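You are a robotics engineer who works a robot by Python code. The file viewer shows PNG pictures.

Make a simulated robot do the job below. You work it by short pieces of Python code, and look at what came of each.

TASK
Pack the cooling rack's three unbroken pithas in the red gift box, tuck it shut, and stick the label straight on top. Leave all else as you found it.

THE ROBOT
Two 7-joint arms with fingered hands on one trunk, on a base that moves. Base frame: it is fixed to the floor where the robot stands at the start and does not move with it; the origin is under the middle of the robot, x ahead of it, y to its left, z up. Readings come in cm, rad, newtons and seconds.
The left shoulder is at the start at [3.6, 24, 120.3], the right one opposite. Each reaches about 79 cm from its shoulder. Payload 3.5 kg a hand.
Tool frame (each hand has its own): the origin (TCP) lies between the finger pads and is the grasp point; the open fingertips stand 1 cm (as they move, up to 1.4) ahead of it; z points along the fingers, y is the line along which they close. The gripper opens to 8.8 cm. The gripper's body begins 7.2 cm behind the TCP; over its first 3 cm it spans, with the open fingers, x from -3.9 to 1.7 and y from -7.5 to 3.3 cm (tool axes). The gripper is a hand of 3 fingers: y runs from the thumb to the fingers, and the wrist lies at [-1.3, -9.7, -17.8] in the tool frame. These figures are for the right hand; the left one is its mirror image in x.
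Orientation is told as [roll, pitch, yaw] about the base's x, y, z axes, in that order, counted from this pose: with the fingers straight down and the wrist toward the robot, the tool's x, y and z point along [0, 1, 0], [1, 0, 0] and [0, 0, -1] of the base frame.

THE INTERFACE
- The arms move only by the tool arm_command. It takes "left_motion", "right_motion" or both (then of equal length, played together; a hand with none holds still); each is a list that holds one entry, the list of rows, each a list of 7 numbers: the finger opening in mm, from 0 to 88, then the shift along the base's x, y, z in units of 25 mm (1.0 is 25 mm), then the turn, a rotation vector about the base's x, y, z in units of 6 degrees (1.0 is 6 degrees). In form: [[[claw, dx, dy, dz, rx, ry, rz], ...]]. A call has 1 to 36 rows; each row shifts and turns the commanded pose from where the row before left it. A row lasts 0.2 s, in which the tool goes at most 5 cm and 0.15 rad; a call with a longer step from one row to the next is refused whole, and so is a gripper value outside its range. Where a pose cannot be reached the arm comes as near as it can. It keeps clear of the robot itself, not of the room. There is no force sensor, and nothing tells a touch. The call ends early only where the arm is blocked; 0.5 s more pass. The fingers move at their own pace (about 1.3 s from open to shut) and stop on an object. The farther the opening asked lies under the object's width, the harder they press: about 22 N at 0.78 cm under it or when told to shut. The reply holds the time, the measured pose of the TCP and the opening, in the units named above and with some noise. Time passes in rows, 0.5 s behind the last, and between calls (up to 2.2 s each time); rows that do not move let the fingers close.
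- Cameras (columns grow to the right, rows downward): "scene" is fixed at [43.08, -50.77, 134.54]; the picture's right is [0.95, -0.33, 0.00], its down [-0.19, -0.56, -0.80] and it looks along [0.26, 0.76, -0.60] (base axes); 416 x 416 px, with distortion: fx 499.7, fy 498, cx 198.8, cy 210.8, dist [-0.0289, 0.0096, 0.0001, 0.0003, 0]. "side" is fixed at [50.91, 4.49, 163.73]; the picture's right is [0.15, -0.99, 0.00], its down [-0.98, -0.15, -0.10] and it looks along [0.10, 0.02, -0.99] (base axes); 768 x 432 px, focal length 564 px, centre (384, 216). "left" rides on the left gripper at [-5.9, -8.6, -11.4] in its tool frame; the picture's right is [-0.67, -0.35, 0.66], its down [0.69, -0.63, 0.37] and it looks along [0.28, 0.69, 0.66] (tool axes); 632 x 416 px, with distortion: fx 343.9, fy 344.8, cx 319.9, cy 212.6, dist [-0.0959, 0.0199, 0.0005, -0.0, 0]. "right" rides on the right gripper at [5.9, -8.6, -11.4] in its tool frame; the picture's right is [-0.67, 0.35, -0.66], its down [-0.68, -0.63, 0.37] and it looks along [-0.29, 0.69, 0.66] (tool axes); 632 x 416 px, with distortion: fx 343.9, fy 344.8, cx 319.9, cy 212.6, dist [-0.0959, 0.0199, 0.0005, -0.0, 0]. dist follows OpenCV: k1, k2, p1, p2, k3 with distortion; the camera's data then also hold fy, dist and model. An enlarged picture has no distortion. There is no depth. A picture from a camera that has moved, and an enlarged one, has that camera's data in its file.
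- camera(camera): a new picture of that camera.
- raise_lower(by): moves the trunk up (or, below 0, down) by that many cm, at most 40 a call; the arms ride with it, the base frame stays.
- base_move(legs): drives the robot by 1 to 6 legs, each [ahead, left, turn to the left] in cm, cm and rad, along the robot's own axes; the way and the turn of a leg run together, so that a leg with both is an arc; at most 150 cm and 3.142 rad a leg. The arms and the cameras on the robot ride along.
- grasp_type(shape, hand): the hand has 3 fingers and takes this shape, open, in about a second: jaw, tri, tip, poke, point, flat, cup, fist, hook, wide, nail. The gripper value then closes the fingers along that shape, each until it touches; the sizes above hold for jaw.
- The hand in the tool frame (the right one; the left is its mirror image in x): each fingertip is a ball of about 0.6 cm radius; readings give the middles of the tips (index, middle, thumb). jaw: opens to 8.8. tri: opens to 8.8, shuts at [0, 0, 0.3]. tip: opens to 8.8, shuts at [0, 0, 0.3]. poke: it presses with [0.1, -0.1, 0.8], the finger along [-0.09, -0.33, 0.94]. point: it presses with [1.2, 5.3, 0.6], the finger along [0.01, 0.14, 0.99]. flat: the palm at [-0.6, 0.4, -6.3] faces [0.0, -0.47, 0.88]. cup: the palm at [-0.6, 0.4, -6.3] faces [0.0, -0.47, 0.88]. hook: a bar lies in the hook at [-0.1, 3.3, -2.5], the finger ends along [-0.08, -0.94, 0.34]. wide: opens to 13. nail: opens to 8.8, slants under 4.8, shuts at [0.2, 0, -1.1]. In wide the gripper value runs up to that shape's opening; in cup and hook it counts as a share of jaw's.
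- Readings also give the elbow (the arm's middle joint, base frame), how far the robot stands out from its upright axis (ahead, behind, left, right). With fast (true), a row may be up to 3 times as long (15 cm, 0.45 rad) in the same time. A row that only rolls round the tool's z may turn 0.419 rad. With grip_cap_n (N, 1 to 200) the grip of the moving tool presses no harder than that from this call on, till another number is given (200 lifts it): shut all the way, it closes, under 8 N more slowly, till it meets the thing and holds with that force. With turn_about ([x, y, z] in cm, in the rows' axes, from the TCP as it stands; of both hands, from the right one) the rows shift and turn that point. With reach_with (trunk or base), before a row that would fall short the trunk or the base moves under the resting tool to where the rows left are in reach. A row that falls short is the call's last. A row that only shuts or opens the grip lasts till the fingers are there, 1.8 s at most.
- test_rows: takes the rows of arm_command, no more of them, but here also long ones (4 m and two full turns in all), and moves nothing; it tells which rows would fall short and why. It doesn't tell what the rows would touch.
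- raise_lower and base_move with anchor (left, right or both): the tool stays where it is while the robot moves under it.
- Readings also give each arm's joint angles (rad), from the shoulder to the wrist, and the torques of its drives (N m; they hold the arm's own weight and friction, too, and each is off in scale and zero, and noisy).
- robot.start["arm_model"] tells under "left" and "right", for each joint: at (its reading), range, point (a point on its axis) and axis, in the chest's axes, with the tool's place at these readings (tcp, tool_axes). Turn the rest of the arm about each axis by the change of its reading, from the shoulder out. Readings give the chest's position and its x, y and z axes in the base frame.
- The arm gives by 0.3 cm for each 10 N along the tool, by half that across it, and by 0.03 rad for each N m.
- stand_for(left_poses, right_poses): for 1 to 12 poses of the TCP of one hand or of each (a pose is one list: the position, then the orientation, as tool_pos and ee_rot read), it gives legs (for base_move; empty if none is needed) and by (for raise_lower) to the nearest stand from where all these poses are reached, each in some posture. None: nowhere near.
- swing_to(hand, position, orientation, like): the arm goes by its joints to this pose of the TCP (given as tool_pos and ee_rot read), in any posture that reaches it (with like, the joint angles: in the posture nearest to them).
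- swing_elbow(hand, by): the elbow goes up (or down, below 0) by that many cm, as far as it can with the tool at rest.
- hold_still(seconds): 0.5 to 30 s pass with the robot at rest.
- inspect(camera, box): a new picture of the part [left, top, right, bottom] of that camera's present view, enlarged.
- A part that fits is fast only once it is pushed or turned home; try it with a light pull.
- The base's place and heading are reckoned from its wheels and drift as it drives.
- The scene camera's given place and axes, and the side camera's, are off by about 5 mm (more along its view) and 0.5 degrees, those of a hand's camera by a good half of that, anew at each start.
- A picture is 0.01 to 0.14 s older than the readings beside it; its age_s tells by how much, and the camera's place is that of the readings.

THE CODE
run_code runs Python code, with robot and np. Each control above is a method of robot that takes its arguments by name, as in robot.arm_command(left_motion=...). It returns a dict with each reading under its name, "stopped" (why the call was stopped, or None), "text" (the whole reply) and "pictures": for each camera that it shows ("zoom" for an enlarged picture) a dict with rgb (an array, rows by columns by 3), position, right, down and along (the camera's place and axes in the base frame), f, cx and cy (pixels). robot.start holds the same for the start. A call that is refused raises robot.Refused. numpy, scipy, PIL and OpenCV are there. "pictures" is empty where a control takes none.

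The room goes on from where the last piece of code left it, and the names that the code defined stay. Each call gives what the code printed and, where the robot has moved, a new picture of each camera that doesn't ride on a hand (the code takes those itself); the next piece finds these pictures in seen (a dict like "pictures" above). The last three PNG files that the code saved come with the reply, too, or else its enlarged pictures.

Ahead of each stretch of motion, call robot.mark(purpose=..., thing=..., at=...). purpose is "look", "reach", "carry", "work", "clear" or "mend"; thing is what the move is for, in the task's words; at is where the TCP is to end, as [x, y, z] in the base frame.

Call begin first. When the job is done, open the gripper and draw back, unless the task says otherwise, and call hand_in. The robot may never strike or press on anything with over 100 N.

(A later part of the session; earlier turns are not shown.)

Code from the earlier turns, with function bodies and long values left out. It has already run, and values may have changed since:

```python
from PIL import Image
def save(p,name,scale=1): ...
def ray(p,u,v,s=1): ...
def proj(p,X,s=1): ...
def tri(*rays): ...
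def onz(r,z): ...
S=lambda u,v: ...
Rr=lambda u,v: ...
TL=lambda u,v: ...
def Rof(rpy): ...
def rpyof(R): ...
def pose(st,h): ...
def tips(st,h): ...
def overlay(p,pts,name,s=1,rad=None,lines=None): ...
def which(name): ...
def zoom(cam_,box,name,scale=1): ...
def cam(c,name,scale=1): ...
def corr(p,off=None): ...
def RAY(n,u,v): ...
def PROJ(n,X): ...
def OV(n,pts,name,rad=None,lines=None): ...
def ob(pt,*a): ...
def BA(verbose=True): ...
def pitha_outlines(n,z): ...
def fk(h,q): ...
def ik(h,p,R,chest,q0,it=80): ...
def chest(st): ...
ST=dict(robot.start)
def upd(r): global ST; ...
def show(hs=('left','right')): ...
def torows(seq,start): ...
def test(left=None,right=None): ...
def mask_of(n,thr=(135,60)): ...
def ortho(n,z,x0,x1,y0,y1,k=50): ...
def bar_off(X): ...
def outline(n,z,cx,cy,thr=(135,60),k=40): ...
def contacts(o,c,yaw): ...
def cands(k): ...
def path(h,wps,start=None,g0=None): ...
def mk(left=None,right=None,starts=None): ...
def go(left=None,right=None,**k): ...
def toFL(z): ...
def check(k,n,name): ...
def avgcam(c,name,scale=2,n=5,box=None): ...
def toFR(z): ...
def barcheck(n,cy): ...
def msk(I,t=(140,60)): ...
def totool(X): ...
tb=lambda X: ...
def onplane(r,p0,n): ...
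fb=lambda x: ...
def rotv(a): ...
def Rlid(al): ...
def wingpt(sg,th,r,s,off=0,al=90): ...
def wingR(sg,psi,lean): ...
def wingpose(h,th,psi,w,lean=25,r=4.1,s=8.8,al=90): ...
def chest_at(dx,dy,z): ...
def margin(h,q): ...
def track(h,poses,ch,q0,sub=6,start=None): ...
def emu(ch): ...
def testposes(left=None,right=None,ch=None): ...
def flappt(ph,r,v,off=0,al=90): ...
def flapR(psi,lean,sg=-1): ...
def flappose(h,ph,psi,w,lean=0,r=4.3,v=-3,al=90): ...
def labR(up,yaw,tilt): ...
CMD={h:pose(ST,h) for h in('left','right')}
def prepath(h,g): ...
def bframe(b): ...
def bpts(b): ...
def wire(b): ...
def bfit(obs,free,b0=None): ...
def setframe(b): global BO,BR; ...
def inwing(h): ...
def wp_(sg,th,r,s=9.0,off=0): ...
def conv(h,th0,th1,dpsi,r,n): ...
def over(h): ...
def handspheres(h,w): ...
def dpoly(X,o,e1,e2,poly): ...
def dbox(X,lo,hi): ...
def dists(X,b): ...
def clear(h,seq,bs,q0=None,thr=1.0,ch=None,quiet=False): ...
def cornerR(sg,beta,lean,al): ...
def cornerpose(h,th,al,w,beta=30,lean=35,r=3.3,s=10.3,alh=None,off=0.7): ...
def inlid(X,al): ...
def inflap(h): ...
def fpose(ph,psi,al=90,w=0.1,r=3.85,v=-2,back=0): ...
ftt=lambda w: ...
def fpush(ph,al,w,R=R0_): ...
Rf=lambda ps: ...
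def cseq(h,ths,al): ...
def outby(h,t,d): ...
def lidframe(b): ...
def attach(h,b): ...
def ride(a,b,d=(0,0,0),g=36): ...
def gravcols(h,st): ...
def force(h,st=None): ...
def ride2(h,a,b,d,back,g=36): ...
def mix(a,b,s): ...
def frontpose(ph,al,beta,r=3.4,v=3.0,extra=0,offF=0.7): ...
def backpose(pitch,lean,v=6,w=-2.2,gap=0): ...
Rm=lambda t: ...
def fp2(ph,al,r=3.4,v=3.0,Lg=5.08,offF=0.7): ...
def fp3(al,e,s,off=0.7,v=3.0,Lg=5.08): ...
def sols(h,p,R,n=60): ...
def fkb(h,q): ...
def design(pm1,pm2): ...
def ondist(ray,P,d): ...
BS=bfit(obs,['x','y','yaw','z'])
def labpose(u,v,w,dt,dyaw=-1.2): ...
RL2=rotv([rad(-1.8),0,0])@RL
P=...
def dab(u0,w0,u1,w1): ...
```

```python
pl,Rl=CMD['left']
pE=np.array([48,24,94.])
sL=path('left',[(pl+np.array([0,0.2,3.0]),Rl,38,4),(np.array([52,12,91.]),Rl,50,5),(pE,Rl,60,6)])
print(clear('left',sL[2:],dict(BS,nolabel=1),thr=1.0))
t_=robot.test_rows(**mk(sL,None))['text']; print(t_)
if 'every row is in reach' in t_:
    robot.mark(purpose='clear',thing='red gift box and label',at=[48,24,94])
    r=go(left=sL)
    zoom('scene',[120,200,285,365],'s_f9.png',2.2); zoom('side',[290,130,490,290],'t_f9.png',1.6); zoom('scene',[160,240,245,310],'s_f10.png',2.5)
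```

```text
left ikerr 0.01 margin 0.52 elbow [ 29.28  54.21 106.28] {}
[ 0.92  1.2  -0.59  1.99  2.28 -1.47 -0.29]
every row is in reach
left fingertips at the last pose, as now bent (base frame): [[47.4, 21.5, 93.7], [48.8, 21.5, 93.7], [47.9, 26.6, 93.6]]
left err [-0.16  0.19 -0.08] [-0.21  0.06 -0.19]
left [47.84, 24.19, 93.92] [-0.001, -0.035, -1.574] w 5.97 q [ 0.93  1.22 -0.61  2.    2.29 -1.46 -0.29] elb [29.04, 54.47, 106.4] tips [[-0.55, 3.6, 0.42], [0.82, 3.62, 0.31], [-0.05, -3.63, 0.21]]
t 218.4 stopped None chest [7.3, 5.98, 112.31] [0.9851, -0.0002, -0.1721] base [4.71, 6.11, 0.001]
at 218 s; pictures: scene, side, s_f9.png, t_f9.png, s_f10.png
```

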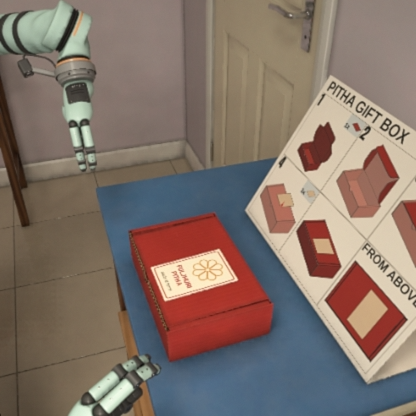

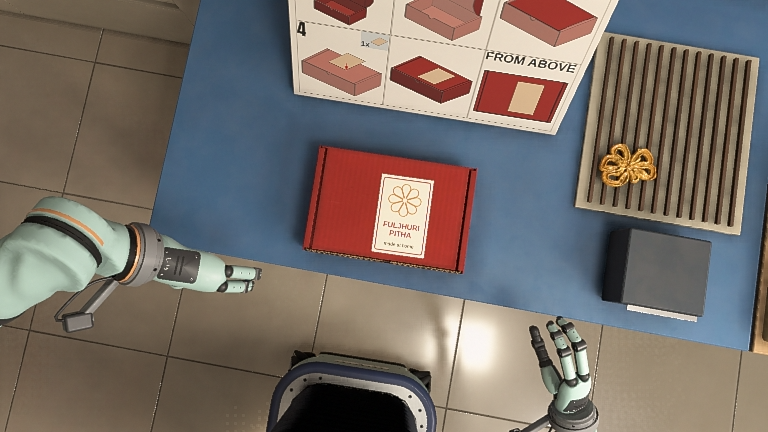

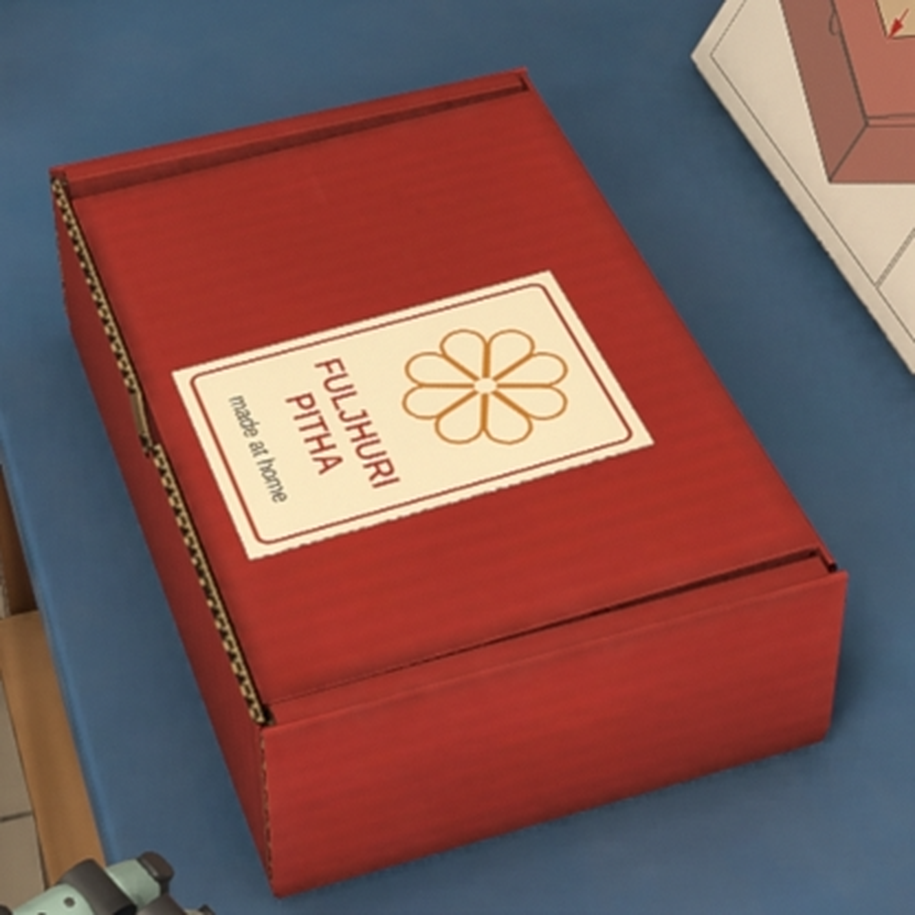

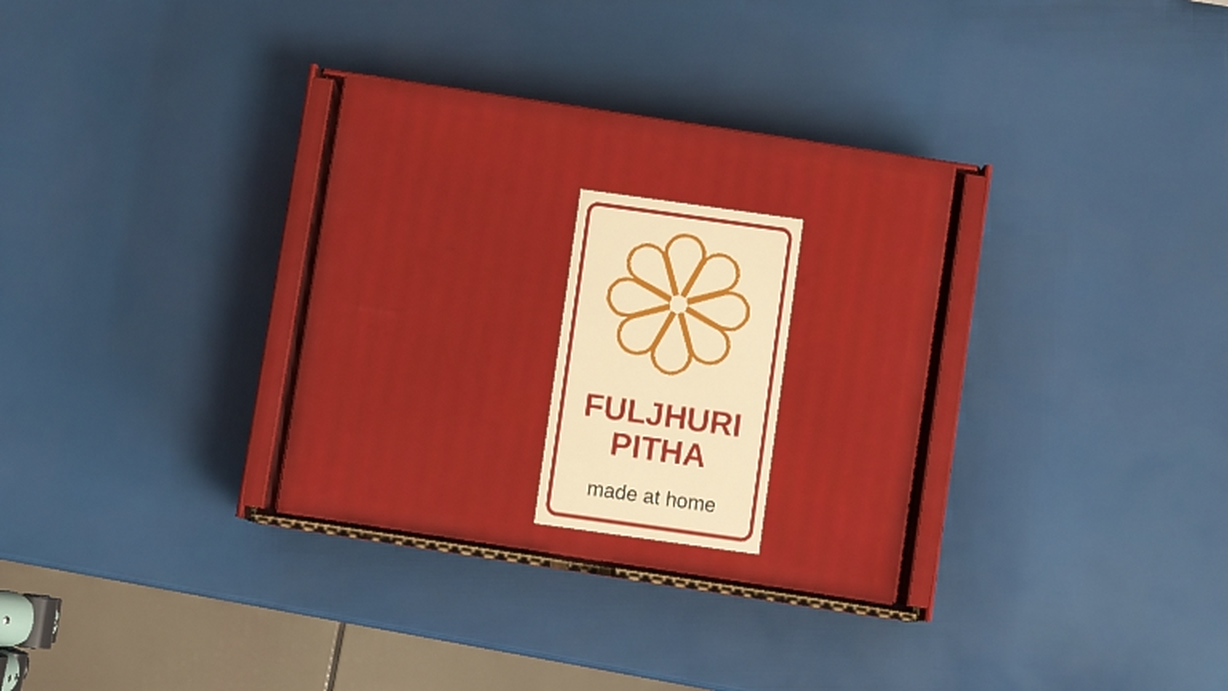

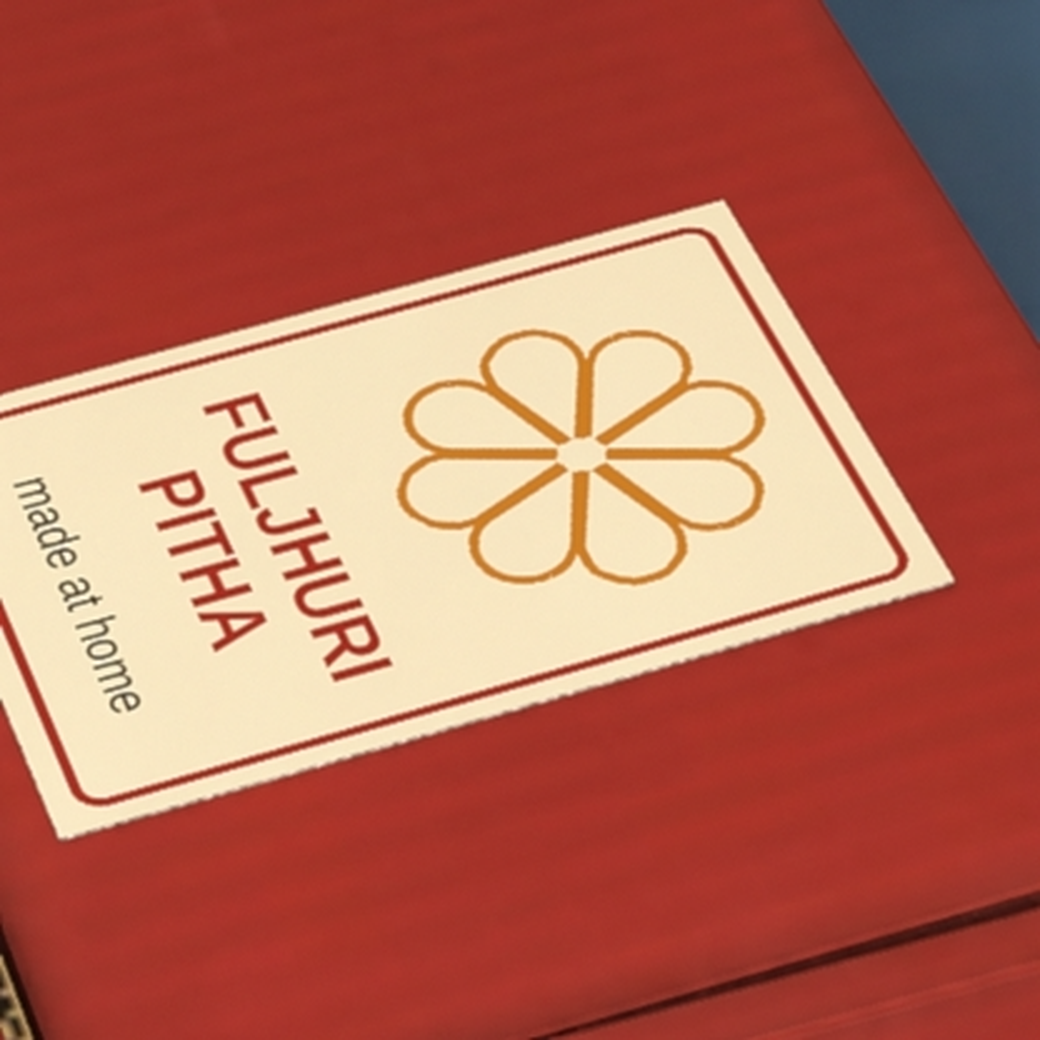

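```python
Q={'FL':((581,189),(550,270)),'FR':((803,220),(655,442)),'NL':((533,522),(171,373)),'NR':((758,554),(249,560)),'FLT':((236,516),(50,169)),'FRT':((931,622),(261,729)),'BRT':((993,166),(848,571)),'BLT':((312,64),(526,67))}
X={k:tb(tri(RAY('t_f9.png',*a),RAY('s_f9.png',*c))[0]) for k,(a,c) in Q.items()}
for k in X: print(k,X[k].round(2))
ang=lambda a,c: np.degrees(np.arctan2((X[a]-X[c])[1],(X[a]-X[c])[0]))
print('label sides',ang('FL','NL'),ang('FR','NR'),'box sides',ang('BLT','FLT'),ang('BRT','FRT'))
print('label centre - box centre',(np.mean([X[k] for k in('FL','FR','NL','NR')],0)-np.mean([X[k] for k in('FLT','FRT','BRT','BLT')],0)).round(2))
a=robot.start['pictures']['side']['rgb']; c=cam('side','t_end.png')['rgb']
Image.fromarray(np.vstack([a,c])).resize((1075,1210)).save('cmp.png')
zoom('scene',[120,200,285,365],'s_f11.png',1.5); show()
```

```text
FL [-2.83  1.99  0.08]
FR [-2.75 -5.61  0.03]
NL [-14.22   1.94  -0.43]
NR [-14.16  -5.7   -0.44]
FLT [-15.47  11.77  -0.07]
FRT [-15.56 -11.67   0.12]
BRT [  0.02 -11.72   0.13]
BLT [ 0.08 11.68  0.06]
label sides 0.26198554972425475 0.4524896812952367 box sides -0.36409655745833147 -0.19206095989034114
label centre - box centre [-0.76 -1.86 -0.25]
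left [47.84, 24.19, 93.92] [-0.001, -0.035, -1.574] w 5.97 q [ 0.93  1.22 -0.61  2.    2.29 -1.46 -0.29] elb [29.04, 54.47, 106.4] tips [[-0.55, 3.6, 0.42], [0.82, 3.62, 0.31], [-0.05, -3.63, 0.21]]
right [47.25, -17.83, 89.05] [1.083, -1.286, -0.567] w 4.45 q [-0.23  0.45 -0.09  2.   -0.06  0.65  0.44] elb [1.74, -30.71, 85.78] tips [[0.51, 2.79, 0.26], [-1.08, 2.89, 0.44], [-0.01, -2.91, 0.25]]
t 218.4 stopped None chest [7.3, 5.98, 112.31] [0.9851, -0.0002, -0.1721] base [4.71, 6.11, 0.001]
at 218 s; pictures: t_end.png, cmp.png, s_f11.png
```

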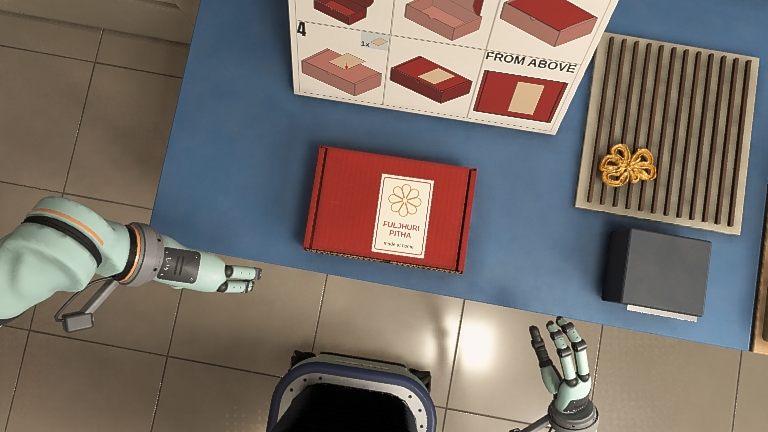

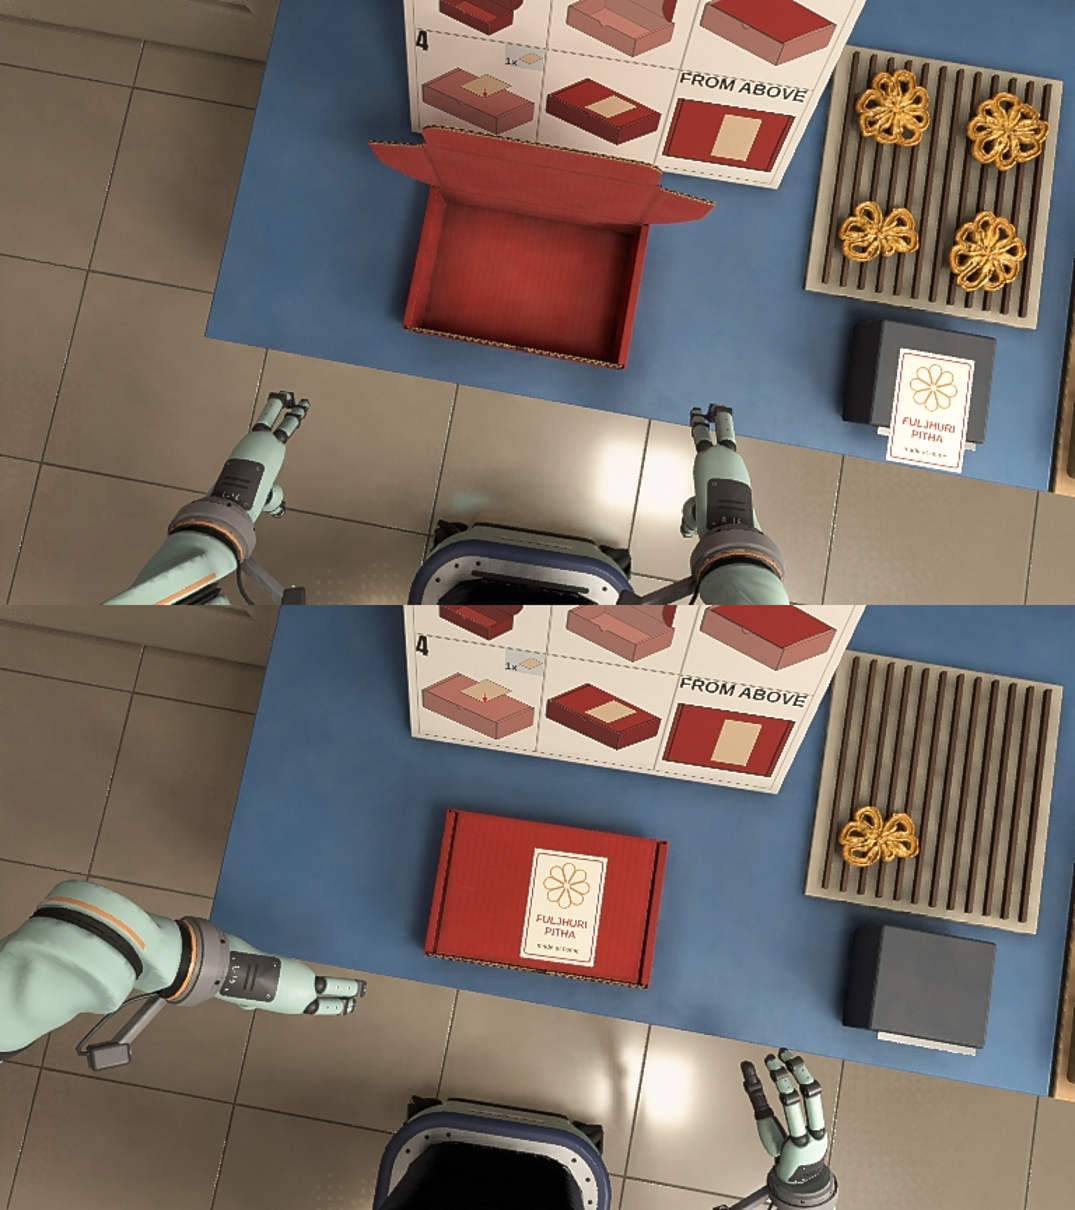

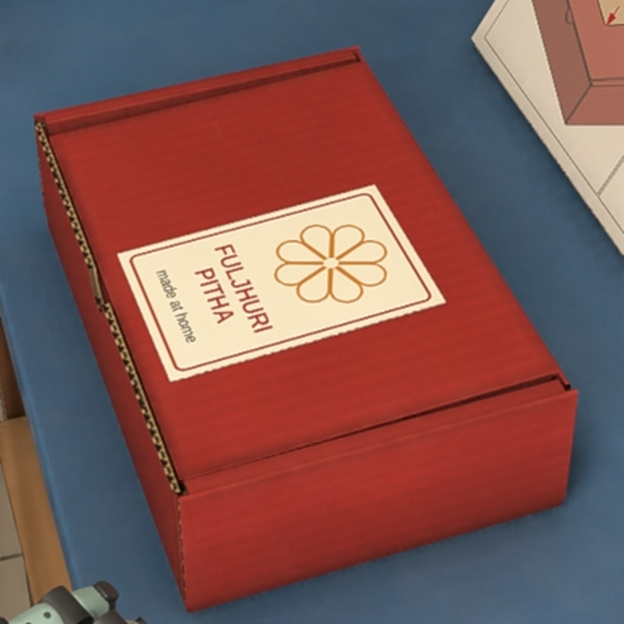

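Request:
hand_in()

```text
Handed in.
```

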